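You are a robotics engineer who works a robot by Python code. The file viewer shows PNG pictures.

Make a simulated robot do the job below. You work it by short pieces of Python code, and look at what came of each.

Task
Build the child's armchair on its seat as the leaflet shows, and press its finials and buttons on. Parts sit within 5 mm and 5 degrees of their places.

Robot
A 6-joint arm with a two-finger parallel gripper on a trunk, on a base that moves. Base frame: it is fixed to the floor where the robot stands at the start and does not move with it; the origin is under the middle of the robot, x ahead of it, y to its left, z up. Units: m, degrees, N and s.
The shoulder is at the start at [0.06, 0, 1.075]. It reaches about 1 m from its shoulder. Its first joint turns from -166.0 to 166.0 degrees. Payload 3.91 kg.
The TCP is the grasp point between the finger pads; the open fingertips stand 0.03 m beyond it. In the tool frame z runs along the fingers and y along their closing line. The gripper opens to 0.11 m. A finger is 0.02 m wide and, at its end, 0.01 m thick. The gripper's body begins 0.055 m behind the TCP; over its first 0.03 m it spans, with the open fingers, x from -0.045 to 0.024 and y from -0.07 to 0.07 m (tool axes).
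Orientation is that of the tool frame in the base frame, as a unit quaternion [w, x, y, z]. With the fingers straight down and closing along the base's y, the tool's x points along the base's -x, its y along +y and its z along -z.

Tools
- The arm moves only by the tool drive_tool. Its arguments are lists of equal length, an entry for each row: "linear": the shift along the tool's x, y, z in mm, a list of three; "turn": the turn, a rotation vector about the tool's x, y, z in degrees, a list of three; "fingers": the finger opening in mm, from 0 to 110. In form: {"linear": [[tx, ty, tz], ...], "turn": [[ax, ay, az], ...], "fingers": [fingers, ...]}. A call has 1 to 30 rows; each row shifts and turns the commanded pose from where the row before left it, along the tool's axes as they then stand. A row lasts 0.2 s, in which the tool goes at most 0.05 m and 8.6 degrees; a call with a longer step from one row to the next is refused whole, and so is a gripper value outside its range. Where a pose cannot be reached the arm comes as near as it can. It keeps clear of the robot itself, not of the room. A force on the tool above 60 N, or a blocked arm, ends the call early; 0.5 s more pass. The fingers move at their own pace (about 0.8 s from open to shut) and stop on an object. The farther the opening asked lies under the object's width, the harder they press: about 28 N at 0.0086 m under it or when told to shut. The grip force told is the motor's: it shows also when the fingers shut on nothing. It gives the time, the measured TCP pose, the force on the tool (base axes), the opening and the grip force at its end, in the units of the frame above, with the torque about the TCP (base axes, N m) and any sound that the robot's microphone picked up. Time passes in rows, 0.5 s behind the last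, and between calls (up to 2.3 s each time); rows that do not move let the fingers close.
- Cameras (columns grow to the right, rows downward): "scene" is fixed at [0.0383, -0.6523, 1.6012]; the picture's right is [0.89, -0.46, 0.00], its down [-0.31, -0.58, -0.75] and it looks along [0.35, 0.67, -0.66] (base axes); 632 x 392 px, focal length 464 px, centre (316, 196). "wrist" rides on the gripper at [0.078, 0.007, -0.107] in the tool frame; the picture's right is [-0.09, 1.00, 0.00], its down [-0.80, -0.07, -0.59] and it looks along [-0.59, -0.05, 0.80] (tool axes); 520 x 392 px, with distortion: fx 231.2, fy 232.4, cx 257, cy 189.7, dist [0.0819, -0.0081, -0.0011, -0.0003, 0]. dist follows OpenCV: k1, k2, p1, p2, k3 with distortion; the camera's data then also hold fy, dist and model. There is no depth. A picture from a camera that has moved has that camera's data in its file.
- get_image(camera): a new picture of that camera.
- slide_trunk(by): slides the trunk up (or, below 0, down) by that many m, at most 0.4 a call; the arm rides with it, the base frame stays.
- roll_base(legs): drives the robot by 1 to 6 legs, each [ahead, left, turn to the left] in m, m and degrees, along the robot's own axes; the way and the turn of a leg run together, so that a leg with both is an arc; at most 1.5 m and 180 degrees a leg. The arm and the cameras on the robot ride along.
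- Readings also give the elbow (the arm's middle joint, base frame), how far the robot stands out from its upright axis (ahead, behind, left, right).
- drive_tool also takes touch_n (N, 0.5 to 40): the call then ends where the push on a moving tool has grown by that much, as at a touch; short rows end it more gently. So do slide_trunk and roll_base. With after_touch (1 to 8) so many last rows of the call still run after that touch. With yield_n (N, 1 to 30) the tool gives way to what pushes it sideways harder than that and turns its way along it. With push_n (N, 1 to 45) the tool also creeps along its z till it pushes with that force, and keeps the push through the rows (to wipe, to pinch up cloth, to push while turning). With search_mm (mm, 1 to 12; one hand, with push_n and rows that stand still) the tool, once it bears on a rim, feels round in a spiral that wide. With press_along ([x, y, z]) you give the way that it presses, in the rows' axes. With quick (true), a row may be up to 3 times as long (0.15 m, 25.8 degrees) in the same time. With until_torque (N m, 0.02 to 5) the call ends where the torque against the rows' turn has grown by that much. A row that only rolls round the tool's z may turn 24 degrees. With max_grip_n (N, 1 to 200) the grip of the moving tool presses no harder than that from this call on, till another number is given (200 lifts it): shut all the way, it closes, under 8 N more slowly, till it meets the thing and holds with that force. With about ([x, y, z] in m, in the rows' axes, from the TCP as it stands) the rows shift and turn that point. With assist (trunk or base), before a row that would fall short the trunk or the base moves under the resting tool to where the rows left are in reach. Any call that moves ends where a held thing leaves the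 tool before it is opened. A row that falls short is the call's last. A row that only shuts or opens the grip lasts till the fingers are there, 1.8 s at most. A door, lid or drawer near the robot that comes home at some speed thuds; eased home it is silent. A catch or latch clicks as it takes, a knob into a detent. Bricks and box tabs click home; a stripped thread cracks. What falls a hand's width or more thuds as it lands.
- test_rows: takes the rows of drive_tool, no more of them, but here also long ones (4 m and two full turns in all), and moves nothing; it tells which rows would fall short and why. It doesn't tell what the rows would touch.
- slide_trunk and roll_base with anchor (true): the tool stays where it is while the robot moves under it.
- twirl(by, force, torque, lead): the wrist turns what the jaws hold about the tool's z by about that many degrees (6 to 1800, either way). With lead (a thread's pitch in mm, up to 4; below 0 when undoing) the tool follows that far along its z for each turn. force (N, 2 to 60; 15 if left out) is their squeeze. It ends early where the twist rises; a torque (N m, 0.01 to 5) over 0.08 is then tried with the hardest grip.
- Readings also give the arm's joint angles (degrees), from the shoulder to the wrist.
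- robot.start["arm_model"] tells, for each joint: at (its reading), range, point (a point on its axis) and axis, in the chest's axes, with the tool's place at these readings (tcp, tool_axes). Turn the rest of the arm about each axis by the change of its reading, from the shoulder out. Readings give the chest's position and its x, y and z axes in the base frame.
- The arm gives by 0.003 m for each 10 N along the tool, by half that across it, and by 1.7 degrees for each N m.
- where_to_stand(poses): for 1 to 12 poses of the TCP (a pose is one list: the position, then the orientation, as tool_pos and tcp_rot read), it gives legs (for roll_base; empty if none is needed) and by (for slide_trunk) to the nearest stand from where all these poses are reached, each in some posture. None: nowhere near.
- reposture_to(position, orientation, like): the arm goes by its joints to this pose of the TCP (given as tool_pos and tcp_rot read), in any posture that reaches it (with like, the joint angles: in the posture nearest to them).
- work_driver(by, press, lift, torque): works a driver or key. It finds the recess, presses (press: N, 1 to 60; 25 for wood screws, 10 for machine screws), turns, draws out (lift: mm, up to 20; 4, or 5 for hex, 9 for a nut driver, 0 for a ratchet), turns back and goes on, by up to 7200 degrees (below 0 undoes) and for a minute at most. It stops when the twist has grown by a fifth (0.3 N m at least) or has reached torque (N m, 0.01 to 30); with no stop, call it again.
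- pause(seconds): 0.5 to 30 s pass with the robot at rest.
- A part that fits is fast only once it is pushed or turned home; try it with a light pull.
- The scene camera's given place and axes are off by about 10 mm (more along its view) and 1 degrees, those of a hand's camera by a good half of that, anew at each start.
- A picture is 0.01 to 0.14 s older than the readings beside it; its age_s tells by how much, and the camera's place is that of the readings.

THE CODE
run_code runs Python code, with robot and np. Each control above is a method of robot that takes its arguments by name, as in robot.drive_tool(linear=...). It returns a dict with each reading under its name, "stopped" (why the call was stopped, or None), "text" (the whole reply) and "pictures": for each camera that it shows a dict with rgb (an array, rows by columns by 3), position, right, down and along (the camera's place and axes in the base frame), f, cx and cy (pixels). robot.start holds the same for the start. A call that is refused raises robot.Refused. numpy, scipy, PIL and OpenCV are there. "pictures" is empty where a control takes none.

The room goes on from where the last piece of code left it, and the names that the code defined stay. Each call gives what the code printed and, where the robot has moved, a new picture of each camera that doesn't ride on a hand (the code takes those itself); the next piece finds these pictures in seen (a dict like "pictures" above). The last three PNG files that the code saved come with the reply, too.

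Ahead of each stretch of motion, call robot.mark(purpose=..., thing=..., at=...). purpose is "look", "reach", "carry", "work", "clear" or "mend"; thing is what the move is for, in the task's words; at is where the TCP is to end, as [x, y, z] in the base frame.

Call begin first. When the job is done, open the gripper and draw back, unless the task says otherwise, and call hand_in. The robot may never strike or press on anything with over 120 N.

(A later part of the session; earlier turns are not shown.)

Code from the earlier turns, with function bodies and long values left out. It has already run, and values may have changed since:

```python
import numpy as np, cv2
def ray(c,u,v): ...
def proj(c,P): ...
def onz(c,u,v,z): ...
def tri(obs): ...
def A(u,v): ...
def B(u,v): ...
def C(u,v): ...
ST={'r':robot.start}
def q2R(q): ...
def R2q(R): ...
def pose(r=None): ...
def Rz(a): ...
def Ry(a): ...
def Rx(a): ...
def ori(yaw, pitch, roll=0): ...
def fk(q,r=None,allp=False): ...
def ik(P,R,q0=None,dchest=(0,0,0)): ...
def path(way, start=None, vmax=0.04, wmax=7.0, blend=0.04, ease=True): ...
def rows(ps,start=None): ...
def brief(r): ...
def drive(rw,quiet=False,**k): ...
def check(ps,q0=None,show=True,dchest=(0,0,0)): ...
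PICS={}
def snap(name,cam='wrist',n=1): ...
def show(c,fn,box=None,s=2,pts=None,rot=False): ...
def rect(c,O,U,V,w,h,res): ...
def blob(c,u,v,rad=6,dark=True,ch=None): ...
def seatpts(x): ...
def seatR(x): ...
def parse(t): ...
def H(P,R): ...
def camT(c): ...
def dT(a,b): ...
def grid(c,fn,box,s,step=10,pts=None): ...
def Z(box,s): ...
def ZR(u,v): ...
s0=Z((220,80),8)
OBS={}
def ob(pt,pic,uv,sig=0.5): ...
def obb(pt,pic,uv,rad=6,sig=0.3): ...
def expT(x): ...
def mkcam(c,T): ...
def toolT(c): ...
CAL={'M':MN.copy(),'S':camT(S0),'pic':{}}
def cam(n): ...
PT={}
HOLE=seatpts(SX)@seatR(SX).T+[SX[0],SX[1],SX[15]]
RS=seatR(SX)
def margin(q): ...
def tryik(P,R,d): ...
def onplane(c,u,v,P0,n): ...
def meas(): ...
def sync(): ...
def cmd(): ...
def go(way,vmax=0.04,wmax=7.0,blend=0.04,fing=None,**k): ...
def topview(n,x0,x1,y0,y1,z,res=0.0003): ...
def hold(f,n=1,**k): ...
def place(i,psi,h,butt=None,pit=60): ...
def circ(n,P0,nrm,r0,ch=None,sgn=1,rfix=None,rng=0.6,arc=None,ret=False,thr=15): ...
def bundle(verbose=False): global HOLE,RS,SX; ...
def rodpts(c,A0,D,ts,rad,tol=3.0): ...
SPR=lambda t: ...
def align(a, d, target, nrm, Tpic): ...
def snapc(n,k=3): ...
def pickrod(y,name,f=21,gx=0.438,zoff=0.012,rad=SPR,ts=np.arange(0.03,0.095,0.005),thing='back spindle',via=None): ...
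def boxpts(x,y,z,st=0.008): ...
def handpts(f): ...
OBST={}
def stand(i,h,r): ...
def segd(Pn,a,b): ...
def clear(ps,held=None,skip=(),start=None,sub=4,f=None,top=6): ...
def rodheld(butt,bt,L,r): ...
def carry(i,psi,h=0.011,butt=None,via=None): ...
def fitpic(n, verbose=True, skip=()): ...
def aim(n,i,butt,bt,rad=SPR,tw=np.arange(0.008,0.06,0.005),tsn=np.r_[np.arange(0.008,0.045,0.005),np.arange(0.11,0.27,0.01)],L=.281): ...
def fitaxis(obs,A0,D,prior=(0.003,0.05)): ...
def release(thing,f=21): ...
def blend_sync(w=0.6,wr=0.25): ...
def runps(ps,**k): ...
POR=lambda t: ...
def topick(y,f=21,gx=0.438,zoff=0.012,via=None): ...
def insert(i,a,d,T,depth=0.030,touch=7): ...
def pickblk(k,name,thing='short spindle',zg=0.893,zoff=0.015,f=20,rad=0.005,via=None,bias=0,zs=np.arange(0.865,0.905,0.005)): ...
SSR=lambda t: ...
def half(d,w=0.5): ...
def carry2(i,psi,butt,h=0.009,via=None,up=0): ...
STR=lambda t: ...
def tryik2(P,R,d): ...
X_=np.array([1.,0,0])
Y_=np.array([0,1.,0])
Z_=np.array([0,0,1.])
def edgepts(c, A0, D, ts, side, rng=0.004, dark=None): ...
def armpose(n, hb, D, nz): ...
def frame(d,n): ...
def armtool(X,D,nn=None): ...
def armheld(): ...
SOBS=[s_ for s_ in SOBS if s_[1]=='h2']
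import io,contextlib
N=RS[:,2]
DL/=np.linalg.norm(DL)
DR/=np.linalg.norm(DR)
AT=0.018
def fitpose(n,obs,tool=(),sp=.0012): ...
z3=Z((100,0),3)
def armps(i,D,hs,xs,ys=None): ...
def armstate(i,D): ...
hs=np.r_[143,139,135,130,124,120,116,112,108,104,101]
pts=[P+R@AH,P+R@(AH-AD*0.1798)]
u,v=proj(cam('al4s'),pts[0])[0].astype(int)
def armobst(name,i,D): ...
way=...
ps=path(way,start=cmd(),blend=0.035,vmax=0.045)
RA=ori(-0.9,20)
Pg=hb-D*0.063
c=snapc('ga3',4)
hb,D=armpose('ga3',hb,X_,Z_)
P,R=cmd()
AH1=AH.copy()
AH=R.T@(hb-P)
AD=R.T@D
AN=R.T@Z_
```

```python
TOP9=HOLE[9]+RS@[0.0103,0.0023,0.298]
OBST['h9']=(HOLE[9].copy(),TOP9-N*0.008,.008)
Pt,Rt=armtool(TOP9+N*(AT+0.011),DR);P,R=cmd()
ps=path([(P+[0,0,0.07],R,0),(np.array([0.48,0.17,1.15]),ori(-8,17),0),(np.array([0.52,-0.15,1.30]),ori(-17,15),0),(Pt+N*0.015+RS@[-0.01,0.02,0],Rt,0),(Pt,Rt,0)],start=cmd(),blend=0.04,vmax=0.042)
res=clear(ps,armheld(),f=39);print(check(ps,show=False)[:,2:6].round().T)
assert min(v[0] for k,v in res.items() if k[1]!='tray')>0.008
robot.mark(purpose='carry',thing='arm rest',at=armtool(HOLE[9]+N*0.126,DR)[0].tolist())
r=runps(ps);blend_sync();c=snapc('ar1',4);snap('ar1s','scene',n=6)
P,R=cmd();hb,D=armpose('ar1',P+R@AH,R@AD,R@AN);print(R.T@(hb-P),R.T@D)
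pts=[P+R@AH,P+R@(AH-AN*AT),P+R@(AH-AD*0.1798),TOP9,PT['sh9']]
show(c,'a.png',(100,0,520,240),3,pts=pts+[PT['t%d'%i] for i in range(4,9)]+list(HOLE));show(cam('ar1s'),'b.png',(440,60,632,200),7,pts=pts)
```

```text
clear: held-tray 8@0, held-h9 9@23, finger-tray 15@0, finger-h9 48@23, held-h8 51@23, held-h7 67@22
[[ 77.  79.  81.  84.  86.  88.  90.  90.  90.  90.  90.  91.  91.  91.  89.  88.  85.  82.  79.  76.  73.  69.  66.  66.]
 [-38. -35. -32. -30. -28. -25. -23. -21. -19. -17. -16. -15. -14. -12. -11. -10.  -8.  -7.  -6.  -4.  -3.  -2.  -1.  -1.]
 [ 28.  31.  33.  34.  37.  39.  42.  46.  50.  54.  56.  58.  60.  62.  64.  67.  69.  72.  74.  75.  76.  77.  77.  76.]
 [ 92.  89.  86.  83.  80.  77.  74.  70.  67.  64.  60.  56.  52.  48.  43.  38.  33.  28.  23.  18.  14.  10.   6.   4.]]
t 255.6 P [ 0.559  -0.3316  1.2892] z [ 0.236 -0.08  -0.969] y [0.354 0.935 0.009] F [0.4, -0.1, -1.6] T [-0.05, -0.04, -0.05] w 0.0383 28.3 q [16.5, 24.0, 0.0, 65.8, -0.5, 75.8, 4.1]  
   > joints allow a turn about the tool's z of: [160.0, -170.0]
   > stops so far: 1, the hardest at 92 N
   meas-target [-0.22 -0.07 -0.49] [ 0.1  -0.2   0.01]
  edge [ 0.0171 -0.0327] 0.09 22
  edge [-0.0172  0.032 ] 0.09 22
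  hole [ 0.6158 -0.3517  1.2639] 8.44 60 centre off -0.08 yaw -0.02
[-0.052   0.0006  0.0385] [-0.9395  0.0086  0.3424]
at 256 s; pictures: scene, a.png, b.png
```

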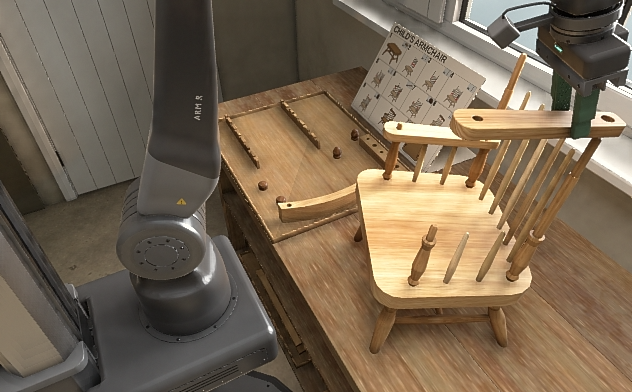

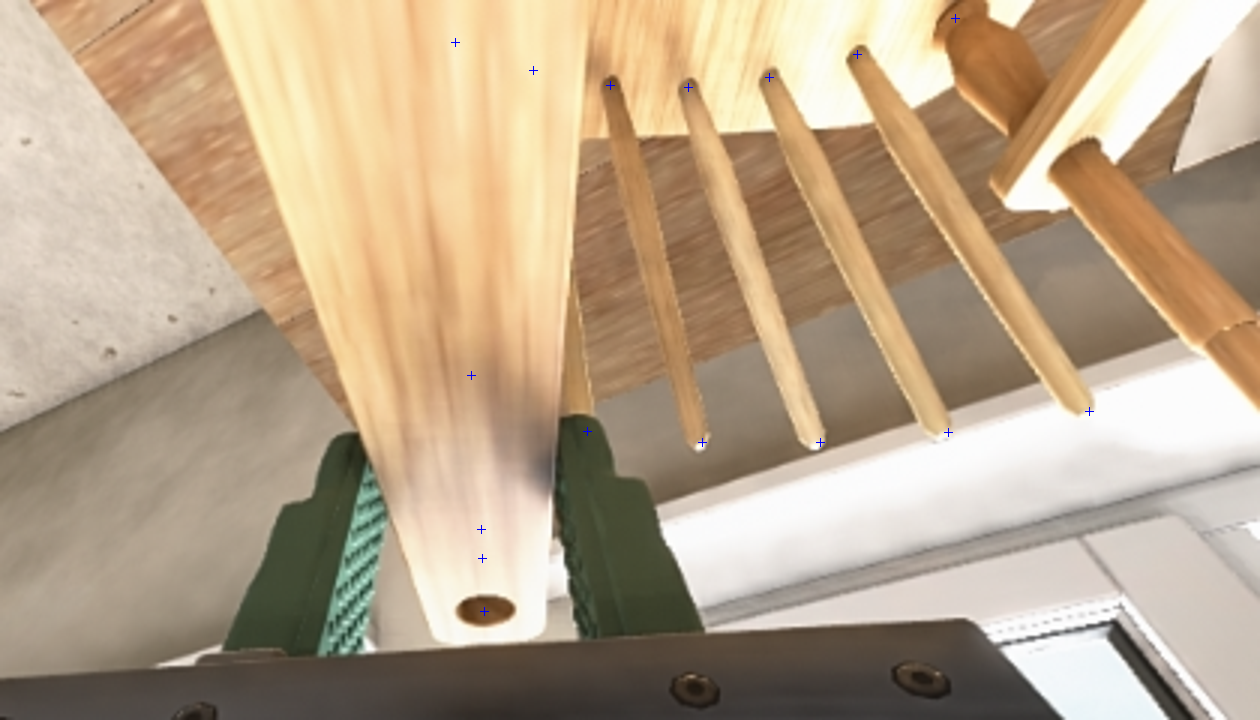

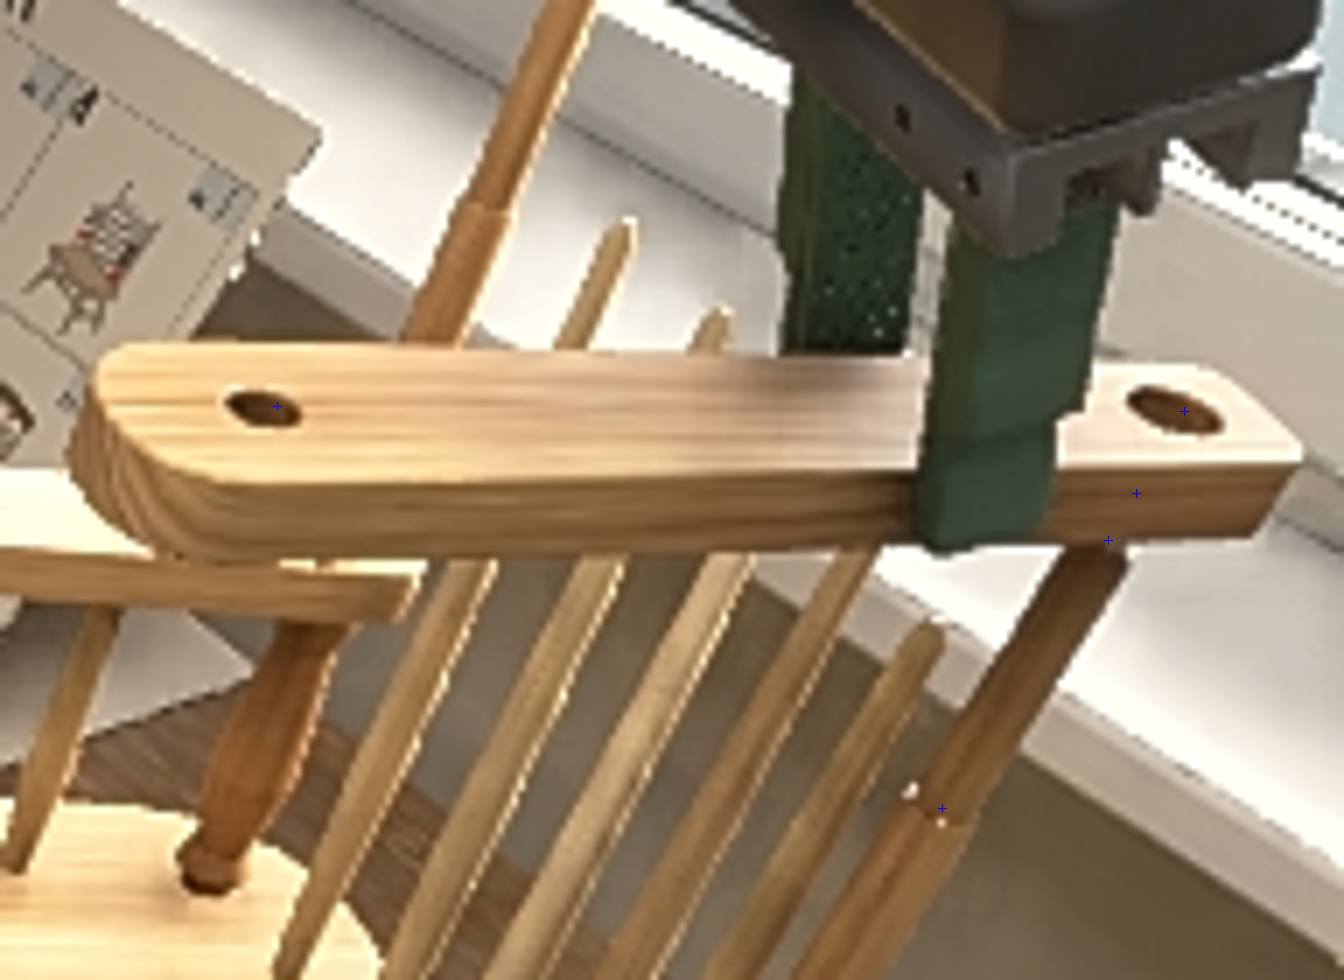

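```python
show(cam('ar1'),'a.png',(290,0,520,170),7)
z7=Z((440,60),7)
for n,q in[('t7',(699,445)),('t6',(815,445)),('t5',(940,436)),('t4',(1085,411))]: ob(n,'ar1',z3(*q),0.6)
for n,q in[('t5',(268,493)),('t6',(164,510)),('t7',(58,517))]: ob(n,'al2',z3(*q),0.6)
for i,q in[(7,(611,84)),(6,(689,86)),(5,(770,76)),(4,(858,53))]: SOBS.append((i,'ar1',*z3(*q),0.6))
for i,q in[(6,(249,150)),(7,(177,158)),(8,(99,154))]: SOBS.append((i,'al2',*z3(*q),0.6))
with contextlib.redirect_stdout(io.StringIO()) as buf: bundle()
print(buf.getvalue()[:420]);N=RS[:,2]
for n,i in[('t4',4),('t5',5),('t6',6),('t7',7),('t8',8),('t9',9),('sh9',9),('c9',9),('sh3',3),('t10',10)]: print(n,(RS.T@(PT[n]-HOLE[i])*1000).round(1))
T=CAL['pic']['ar1'];print(dT(T,ST['cmd']))
bh=z7(1176,411);fh=z7(264,409);cs=cam('ar1s')
cw=cam('ar1');hb0=circ(cw,T[:3,:3]@AH+T[:3,3],T[:3,:3]@AN,0.0084)[0];uv=proj(cw,hb0)[0]
X,e=tri([(cw,*uv),(cs,*bh)]);print('hole',RS.T@(X-HOLE[9])*1000,e,'tool',T[:3,:3].T@(X-T[:3,3]),AH,'model',RS.T@(hb0-HOLE[9])*1000)
print(proj(cs,[X,X-T[:3,:3]@AD*0.1798]),bh,fh)
```

```text
mount [ 0.0751  0.0073 -0.1125] [-0.208   0.2537 -0.1726]
scene [ 0.0011 -0.0072  0.0163] [-0.6703 -0.8088  0.56  ] sd [0.0016 0.0021 0.0011] rms 0.45959985566150396
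seat [  0.6279  -0.2224 -24.8677   5.9648   0.0176   0.1398   0.1249   0.1795   0.0228   0.3329   0.6667   0.0421   0.0839   0.0203   0.0125   0.9398] 
 sd [0.0005 0.0003 0.0749 0.1241 0.0741 0.0003 0.0002 0.0003 0.0002 0.0008 0.0009 0.0001 0.0002 0.0002
t4 [  4.7  -0.2 251.5]
t5 [  4.8  -0.1 251.8]
t6 [  4.4  -0.1 251.8]
t7 [  5.    0.4 251.4]
t8 [  5.   -0.2 251.2]
t9 [ 10.9   3.1 297.9]
sh9 [  7.4   0.9 232.7]
c9 [  4.2   0.3 107.6]
sh3 [  3.9  -0.3 232.3]
t10 [  2.2   0.9 119.3]
(array([-0.31,  0.17, -0.26]), array([-0.01, -0.14,  0.03]))
hole [  9.3002   2.7065 326.4444] [np.float64(0.2), np.float64(0.2)] tool [-0.052   0.0006  0.0389] [-0.0521  0.0003  0.0385] model [  9.0404   2.709  326.8004]
[[607.6909 118.1791]
 [477.9339 117.9143]] (607.5714285714286, 118.28571428571428) (477.2857142857143, 118.0)
at 256 s; pictures: a.png
```

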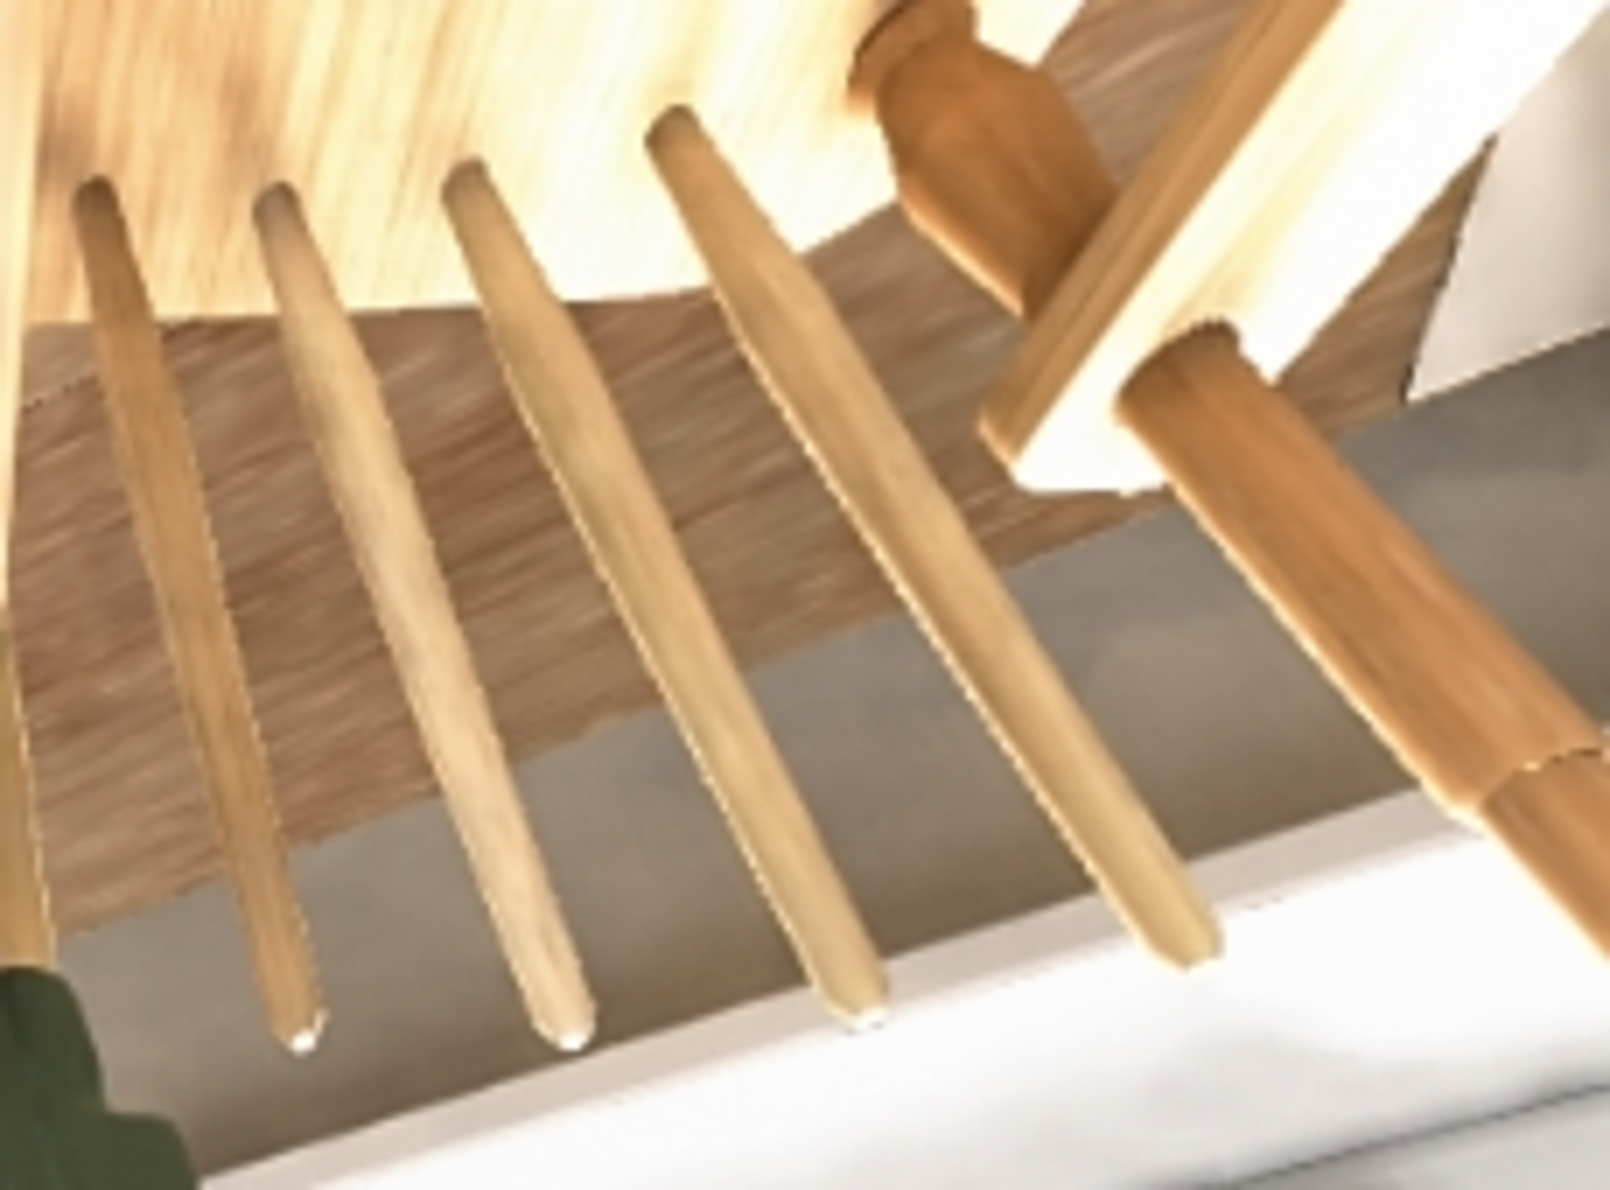

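```python
DL=HOLE[3]-HOLE[0];DL/=np.linalg.norm(DL);DR=HOLE[9]-HOLE[12];DR/=np.linalg.norm(DR)
ST['cmd']=T.copy();AH=T[:3,:3].T@(X-T[:3,3])
hs=np.r_[303,297,290,275,260,245,236,230,222,205,185,165,147,141,136,130,124,120,116,112,108,104,101]
ps=armps(9,DR,hs,np.interp(hs,[140,222,232,298],[2.0,7.1,7.4,10.0]),np.interp(hs,[140,232,298],[0.3,0.9,1.7]))
r=runps(ps,touch_n=6)
armstate(9,DR);blend_sync();snap('ar2s','scene',n=6)
P,R=cmd();pts=[P+R@AH,P+R@(AH-AD*0.1798)]
u,v=proj(cam('ar2s'),pts[0])[0].astype(int);show(cam('ar2s'),'b.png',(u-150,v-50,u+30,v+70),7,pts=pts)
```

```text
t 264.6 P [ 0.5322 -0.3213  1.0908] z [ 0.227 -0.074 -0.971] y [0.351 0.936 0.011] F [0.0, -0.2, -0.1] T [-0.03, -0.08, 0.01] w 0.0383 27.9 q [16.4, 31.2, 0.0, 89.7, -0.6, 45.2, 4.5] STOP stopped in row 23: the force on the tool changed by as much as was asked; the commanded pose now lies on the row's line, as far along as the tool got
   > joints allow a turn about the tool's z of: [160.0, -170.0]
   > stops so far: 1, the hardest at 92 N
   > stopped in row 23: the force on the tool changed by as much as was asked; the commanded pose now lies on the row's line, as far along as the tool got
   meas-target [ 0.74 -0.82  8.19] [0.26 0.16 0.01]
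underside at [  2.1  -0.  109. ]
at 265 s; pictures: scene, b.png
```

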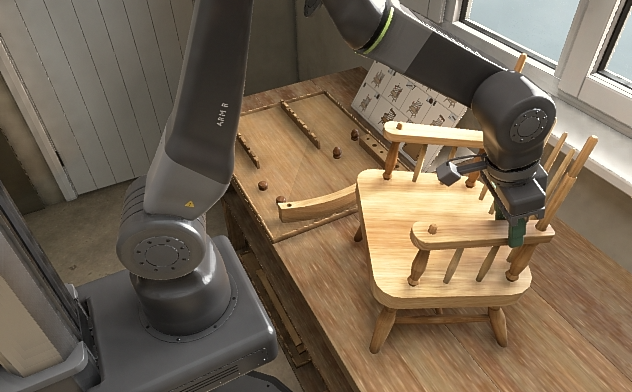

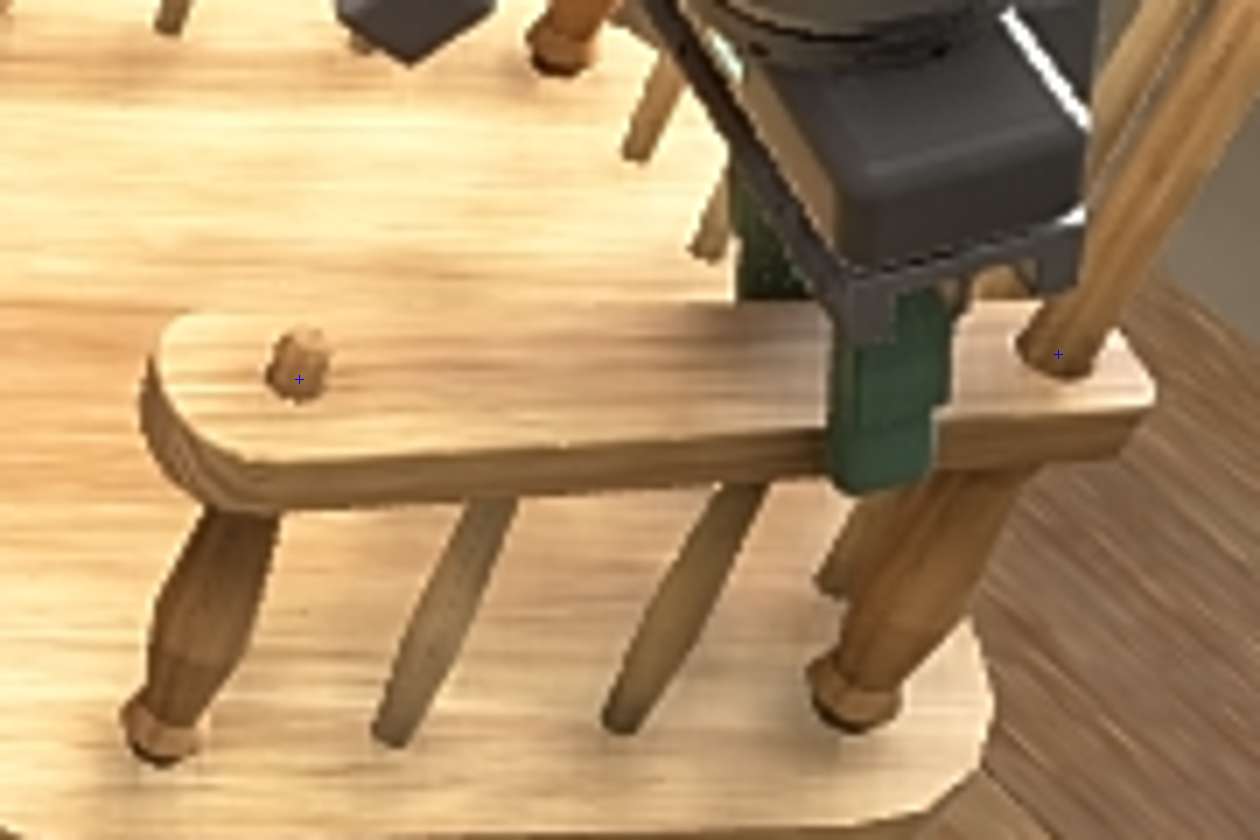

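```python
release('arm rest',52);blend_sync();armobst('armR',9,DR)
OBST['h9']=(HOLE[9].copy(),HOLE[9]+RS@[.006,0,.29],.008)
OBST['crest']=(np.array([.345,.15,.80]),np.array([.63,.14,.80]),.02)
BU=[np.array([0.350,0.2919,0.765]),np.array([0.368,0.213,0.765])]
P,R=cmd();RV=ori(10,0);Pg=BU[1]+[0,0,0.034]
way=[(P-R[:,2]*0.085,R,52),(np.array([0.42,-0.10,1.14]),ori(-8,8),40),(np.array([0.375,0.16,0.96]),RV,40),(Pg+[0,0,0.055],RV,40)]
ps=path(way,start=cmd(),blend=0.035,vmax=0.045);res=clear(ps[1:],start=ps[0][:2]);print(check(ps,show=False)[:,2:6].round().T)
assert min(v[0] for v in res.values())>0.008
robot.mark(purpose='reach',thing='button',at=Pg.tolist())
r=runps(ps);blend_sync();c=snapc('bu0',4)
show(c,'a.png',(130,0,470,240),4,pts=[b+[0,0,h] for b in BU for h in(0,.01,.02)])
```

```text
t 265.4 P [ 0.5324 -0.3215  1.0911] z [ 0.227 -0.074 -0.971] y [0.351 0.936 0.011] F [0.3, 1.0, 0.3] T [0.01, -0.01, -0.02] w 0.052 0.0 q [16.4, 31.2, 0.0, 89.6, -0.6, 45.3, 4.5]  
   > mean force: [0.03, 0.11, -0.2]
   > joints allow a turn about the tool's z of: [160.0, -170.0]
   > stops so far: 1, the hardest at 92 N
clear: finger-crest 20@16, finger-armR0 22@0, finger-armR1 22@0, finger-h10 38@0, body-h9 45@0, finger-h12 48@3
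[[ 89.  88.  90.  95.  99. 103. 106. 109. 111. 112. 112. 111. 109. 107. 104. 102.  99.  98.]
 [ -1.  -1.  -1.  -2.  -3.  -3.  -4.  -4.  -4.  -4.  -4.  -3.  -3.  -1.  -0.  -0.  -0.  -0.]
 [ 48.  54.  56.  55.  54.  54.  54.  53.  50.  46.  43.  41.  38.  37.  35.  31.  27.  26.]
 [  5.   5.   6.   9.  12.  16.  21.  25.  29.  33.  36.  38.  39.  40.  41.  43.  44.  45.]]
t 270.1 P [0.3677 0.2125 0.8539] z [-0.001 -0.008 -1.   ] y [-0.179  0.984 -0.008] F [0.7, 0.2, 0.6] T [-0.03, 0.03, 0.02] w 0.0401 0.1 q [-54.9, 56.0, 0.0, 98.1, -0.3, 26.2, 44.8]  
   > joints allow a turn about the tool's z of: [120.0, -210.0]
   > stops so far: 1, the hardest at 92 N
   meas-target [-0.79 -0.72 -0.56] [-0.42  0.14  0.3 ]
at 270 s; pictures: scene, a.png
```

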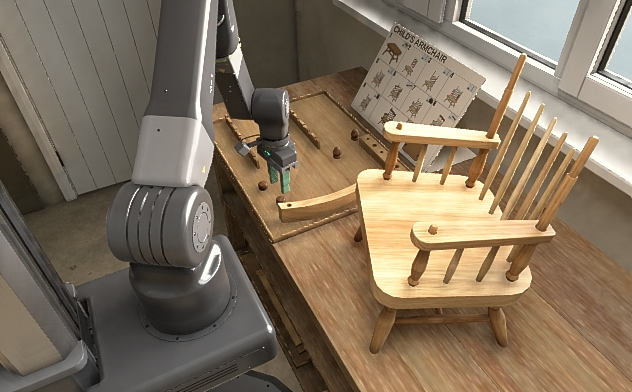

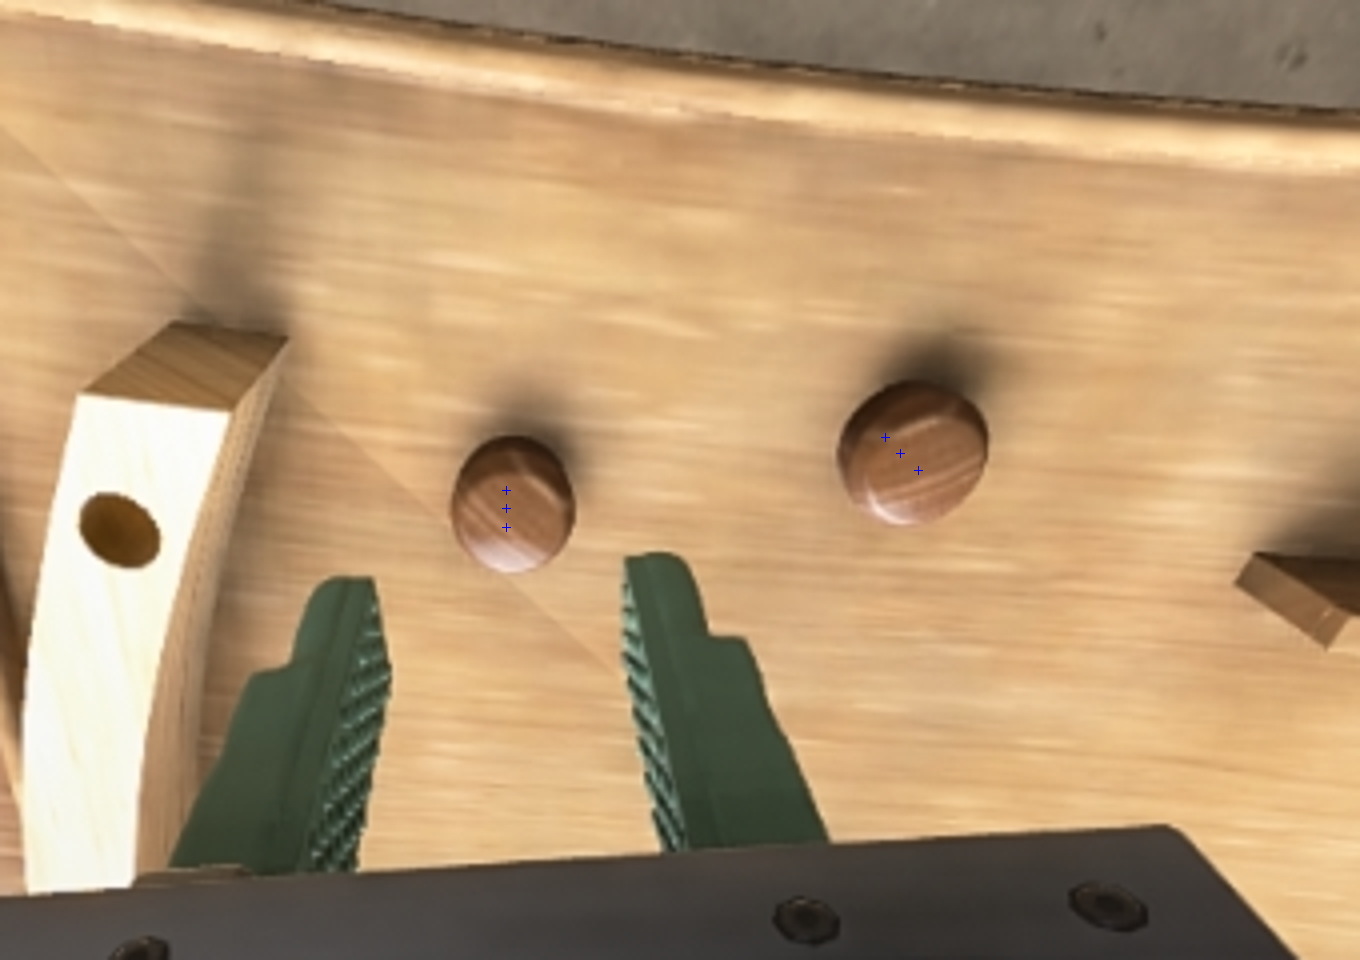

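```python
z4=Z((130,0),4)
for l,r_,n_,f_2 in [((452,500),(576,503),(514,436),(513,573)),((838,452),(989,445),(920,381),(903,526))]:
    a_,b_=onz(c,*z4(*l),0.771),onz(c,*z4(*r_),0.771);print('sides',a_,b_,np.linalg.norm(a_-b_),(a_+b_)/2,'near',onz(c,*z4(*n_),0.765),'far',onz(c,*z4(*f_2),0.777),onz(c,*z4(*f_2),0.781))
print(circ(c,BU[1]+[0,0,0.006],Z_,0.013,rng=.35),circ(c,BU[0]+[0,0,0.006],Z_,0.013,rng=.35))
o=circ(c,[.3654,.1468,.815],Z_,0.0065);print('crest hole',o)
ob('cr1','bu0',proj(c,o[0])[0],0.4);ob('cr1','S0',blob(PICS['S0'],*s0(556,1002),rad=4)[:2],0.4);print(tri([(cam(k),u,v) for k,(u,v,s_) in OBS['cr1'].items()]))
yy=onz(c,*z4(287,337),0.765);print('crest corner bottom',yy,'top',onplane(c,*z4(229,410),yy,Y_),onplane(c,*z4(229,410),yy,X_))
show(cam('S0'),'a.png',(250,172,295,215),20,pts=[b+[0,0,h] for b in BU for h in(0,.01,.02)])
```

```text
sides [0.3689 0.2013 0.771 ] [0.3671 0.2281 0.771 ] 0.026896475204229532 [0.368  0.2147 0.771 ] near [0.3562 0.2136 0.765 ] far [0.3817 0.2158 0.777 ] [0.3798 0.2156 0.781 ]
sides [0.3519 0.2809 0.771 ] [0.3484 0.3109 0.771 ] 0.03019517060713151 [0.3502 0.2959 0.771 ] near [0.3387 0.2951 0.765 ] far [0.3641 0.297  0.777 ] [0.3626 0.2951 0.781 ]
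(array([0.367 , 0.2142, 0.771 ]), np.float64(0.012766806416218293), 59, np.float64(0.32219031465484727)) (array([0.3494, 0.2927, 0.771 ]), np.float64(0.012437330710705184), 57, np.float64(0.3580795786285243))
crest hole (array([0.363 , 0.1468, 0.815 ]), np.float64(0.0065687367434267875), 60, np.float64(0.08096117049870809))
(array([0.3635, 0.1471, 0.8158]), [np.float64(0.8), np.float64(0.8)])
crest corner bottom [0.3417 0.1667 0.765 ] top [0.3413 0.1667 0.8139] [0.3417 0.1664 0.8126]
at 270 s; pictures: a.png
```

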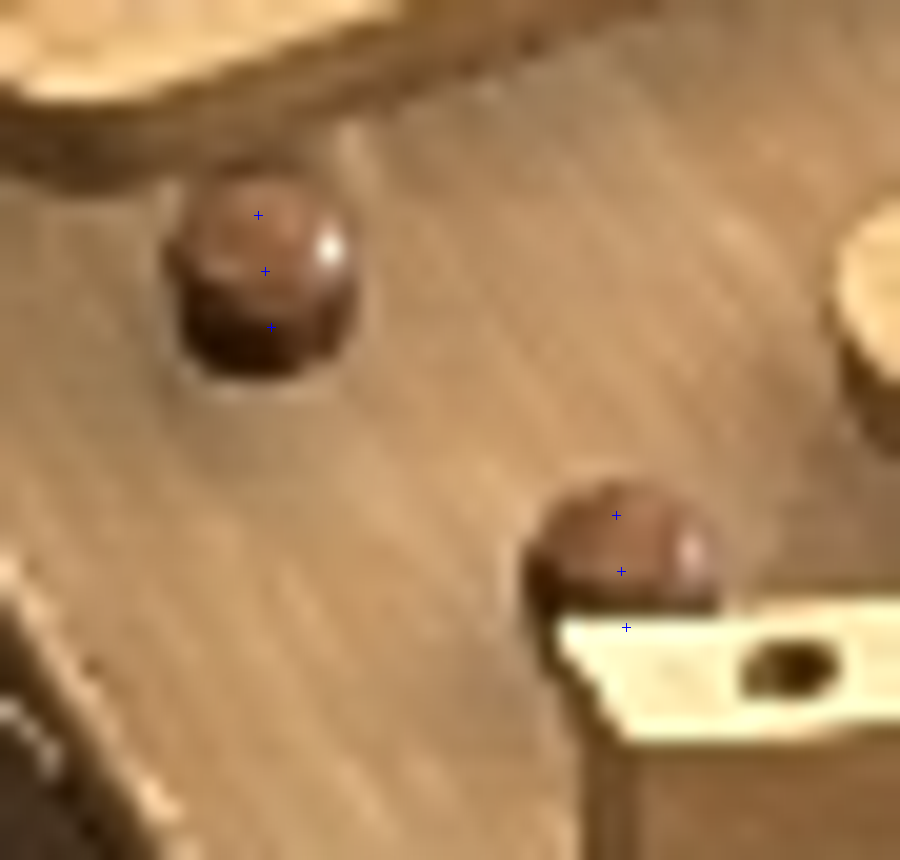

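```python
Pg=np.array([0.3680,0.2145,0.7985])
r=runps([(Pg+[0,0,h],RV,40) for h in(0.038,0.022,0.009,0.0)],touch_n=5)
r=hold(0);blend_sync();c=snapc('bu1',4)
P,R=cmd();BB=np.array([0,0,P[2]-0.765]);print(BB)
def ring(X,n,r,k=12):
    F=frame(np.array([1.,0.1,0]),n);return [X+F@[r*np.cos(t),r*np.sin(t),0] for t in np.arange(k)*2*np.pi/k]
show(c,'a.png',(210,100,310,200),9,pts=ring(P+R@BB,Z_,.013)+ring(P+R@BB+[0,0,.012],Z_,.013)+[P+R@BB+[0,0,.018]])
snap('sD','scene',n=6);show(cam('sD'),'b.png',(370,105,470,260),7,pts=[HOLE[i]+RS@[.001,0,h] for i in(0,12) for h in(.1255,.139)])
```

```text
t 272.8 P [0.3686 0.2166 0.7994] z [ 0.  0. -1.] y [-0.169  0.986  0.   ] F [0.1, -0.4, -1.0] T [-0.03, 0.02, -0.03] w 0.0401 0.0 q [-55.0, 63.8, 0.0, 95.7, -0.3, 20.4, 45.4]  
   > joints allow a turn about the tool's z of: [120.0, -210.0]
   > stops so far: 1, the hardest at 92 N
   meas-target [0.98 2.03 0.12] [-0.04 -0.05 -0.27]
t 273.6 P [0.369  0.2164 0.7995] z [ 0.002  0.    -1.   ] y [-0.169  0.986 -0.   ] F [1.0, 0.4, 0.0] T [-0.02, 0.04, -0.01] w 0.025 27.9 q [-54.9, 63.7, 0.0, 95.6, -0.2, 20.5, 45.3]  
   > mean force: [-0.04, -0.17, 0.21]
   > joints allow a turn about the tool's z of: [120.0, -210.0]
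   > stops so far: 1, the hardest at 92 N
[0.     0.     0.0336]
at 274 s; pictures: scene, a.png, b.png
```

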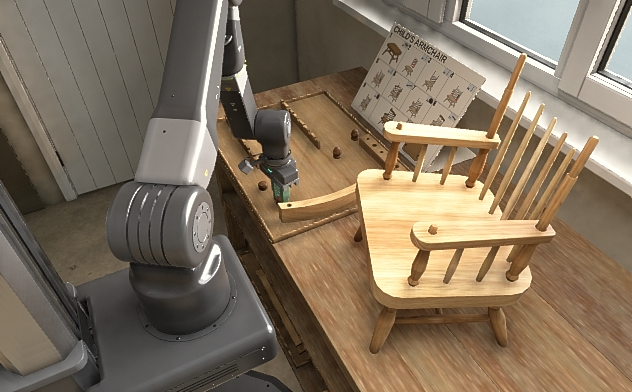

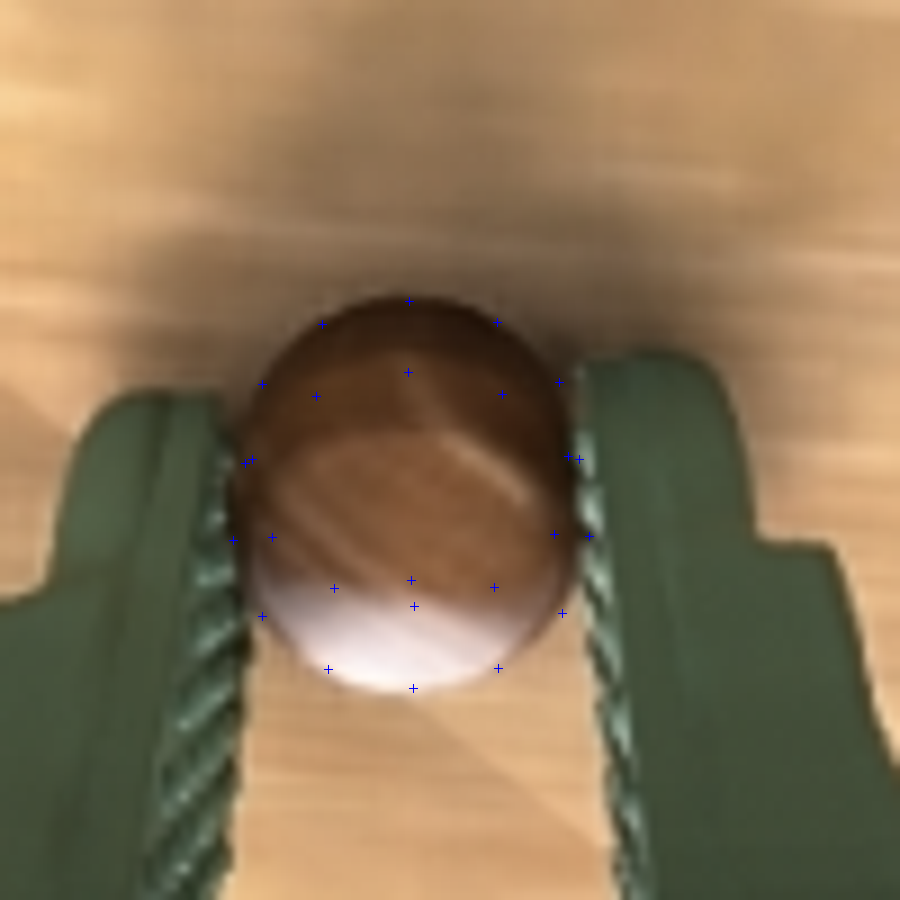

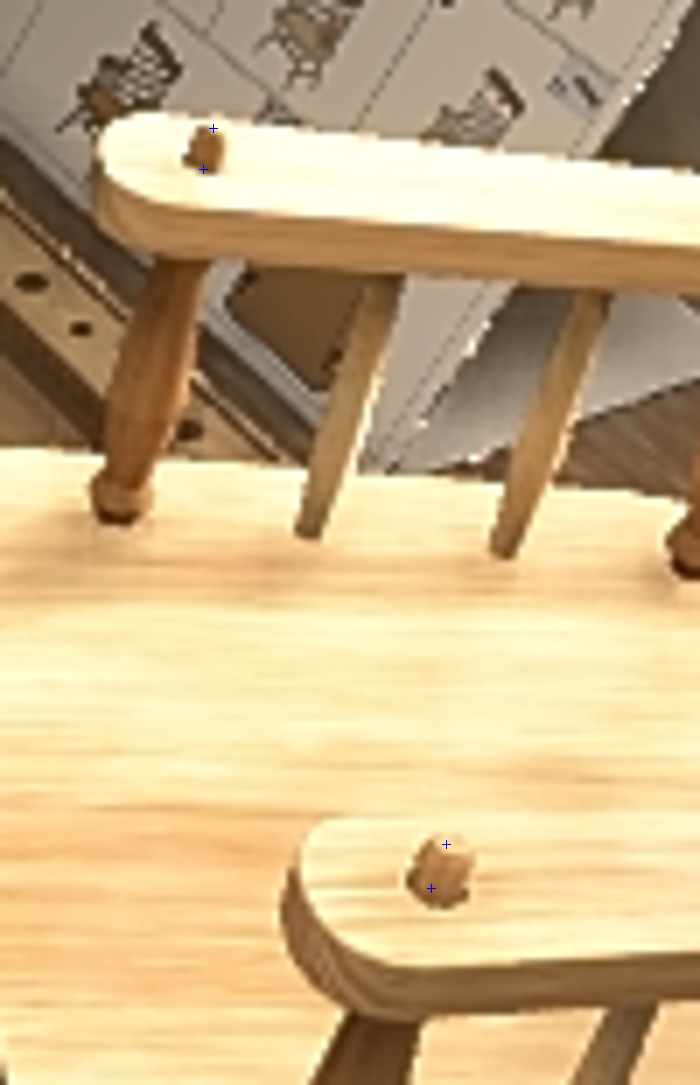

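```python
def captool(X,psi,pit=0,B=None,Nn=None):
    R=RS@ori(psi,pit);return X-R@(BB if B is None else B),R
TEN0=HOLE[0]+RS@[0.001,0,0.1395];TEN12=HOLE[12]+RS@[0.0015,0,0.1395]
P,R=cmd();Pt,Rt=captool(TEN0+N*0.04,15)
ps=path([(P+[0,0,0.07],R,0),(np.array([0.43,0.12,1.12]),ori(0,-3),0),(Pt+RS@[-0.02,0.02,0.012],Rt,0),(Pt,Rt,0)],start=cmd(),blend=0.04,vmax=0.045)
held=np.array([[0,0,0.026,0.014]]);res=clear(ps,held,f=25);print(check(ps,show=False)[:,2:6].round().T)
assert min(v[0] for k,v in res.items() if k[1] not in('tray','crest'))>0.01
robot.mark(purpose='carry',thing='button',at=captool(TEN0-N*0.012,15)[0].tolist())
r=runps(ps);blend_sync();c=snapc('bl1',4);snap('bl1s','scene',n=6);P,R=cmd()
pts=ring(TEN0,N,.004,4)+ring(TEN0-N*0.012,N,.0065,8)
show(c,'a.png',(210,70,310,170),9,pts=pts);u,v=proj(cam('bl1s'),TEN0)[0].astype(int);show(cam('bl1s'),'b.png',(u-30,v-50,u+40,v+20),12,pts=[TEN0,TEN0-N*.012,P+R@BB])
```

```text
clear: held-tray 4@0, finger-tray 14@0, finger-crest 17@0, held-h0 27@13, held-crest 32@1, finger-h0 39@13
[[96. 98. 99. 99. 98. 97. 95. 93. 90. 87. 83. 79. 75. 75.]
 [-0. -0.  0.  1.  1.  2.  2.  2.  2.  3.  3.  4.  4.  4.]
 [23. 27. 32. 37. 43. 49. 55. 62. 67. 70. 74. 78. 80. 79.]
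 [45. 45. 44. 43. 42. 41. 40. 39. 37. 34. 32. 29. 26. 24.]]
t 277.5 P [ 0.5458 -0.0323  1.1684] z [-0.094  0.044 -0.995] y [0.173 0.985 0.027] F [0.2, -0.6, 0.7] T [0.0, 0.03, 0.02] w 0.025 27.3 q [-15.3, 30.2, 0.0, 75.1, 3.9, 79.3, 24.2]  
   > joints allow a turn about the tool's z of: [140.0, -190.0]
   > stops so far: 1, the hardest at 92 N
   meas-target [ 0.28 -1.5  -2.8 ] [0.02 0.07 0.01]
at 278 s; pictures: scene, a.png, b.png
```

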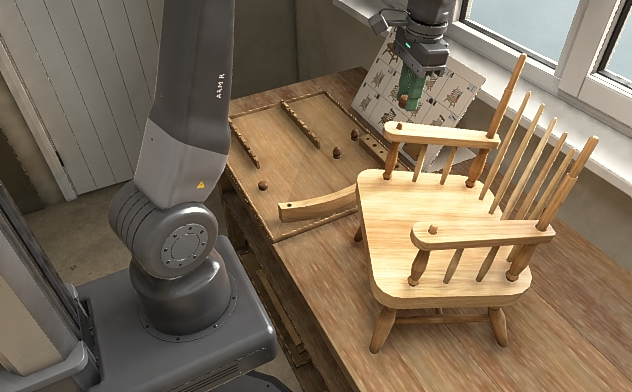

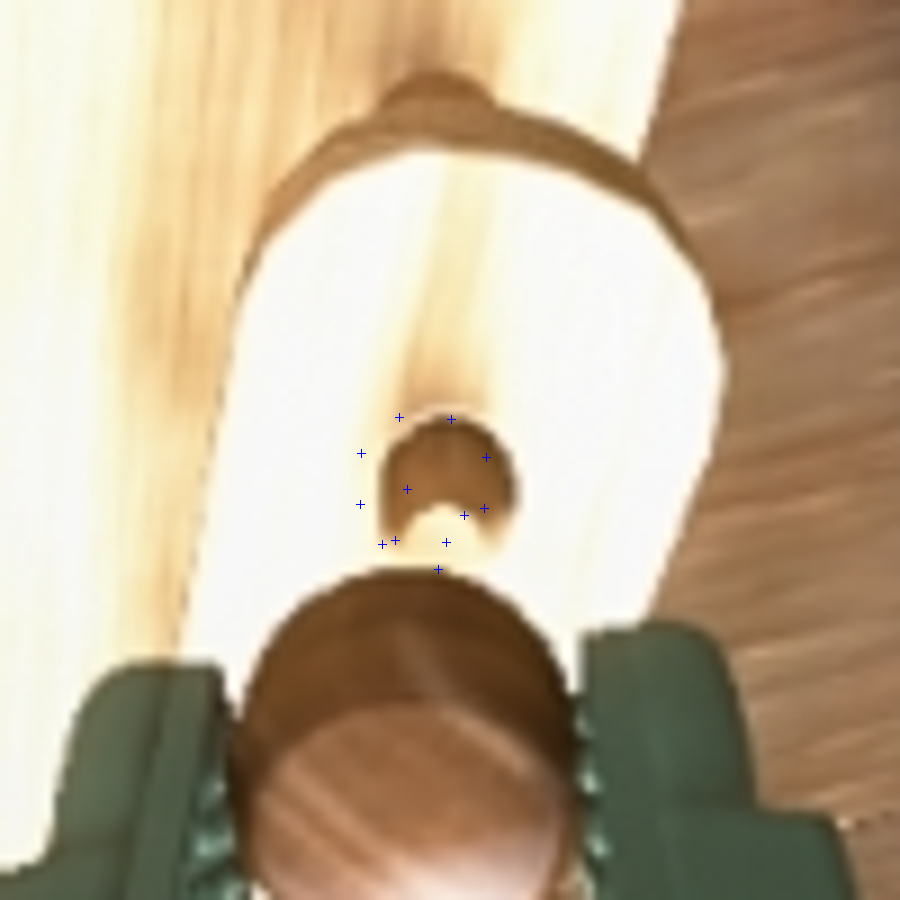

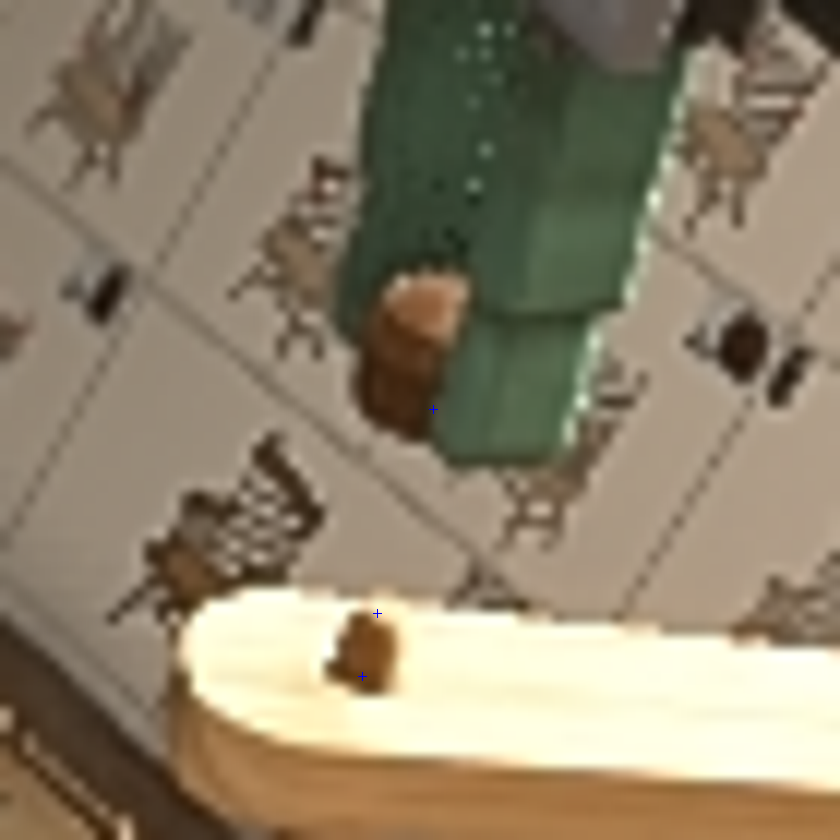

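```python
z9=Z((210,70),9)
Xa=onplane(c,*z9(448,484),TEN0-N*0.012,N);Xb=onplane(c,*z9(444,544),TEN0,N);print(RS.T@(Xa-TEN0)*1000,RS.T@(Xb-TEN0)*1000)
X=Xb*0.5+(Xa+N*0.012)*0.5
Pa,Ra=captool(X,15)
r=runps([(Pa+N*h,Ra,0) for h in(0.026,0.012,0.004,0.0,-0.003,-0.006,-0.009,-0.012,-0.014)],touch_n=6)
print('depth',RS.T@(meas()[:3,3]-Pa)*1000)
snap('x','scene',n=4);u,v=proj(cam('x'),TEN0)[0].astype(int);show(cam('x'),'b.png',(u-30,v-40,u+40,v+20),12,pts=[TEN0,TEN0-N*.012])
c=snapc('bl2',3);show(c,'a.png',(200,80,320,200),7)
```

```text
[ -0.0979   2.4591 -12.    ] [ 0.9903  2.171  -0.    ]
t 280.2 P [ 0.5425 -0.0275  1.1292] z [-0.094  0.044 -0.995] y [0.173 0.985 0.027] F [-0.3, 0.1, 1.2] T [0.0, -0.01, 0.02] w 0.025 28.1 q [-16.1, 32.1, 0.0, 78.9, 4.1, 73.5, 24.5] STOP stopped in row 7: the force on the tool changed by as much as was asked; the commanded pose now lies on the row's line, as far along as the tool got
   > joints allow a turn about the tool's z of: [140.0, -190.0]
   > stops so far: 1, the hardest at 92 N
   > stopped in row 7: the force on the tool changed by as much as was asked; the commanded pose now lies on the row's line, as far along as the tool got
   meas-target [ 0.58 -0.58 12.18] [ 0.04  0.05 -0.02]
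depth [-0.4963 -0.2803 -1.8047]
at 280 s; pictures: scene, b.png, a.png
```

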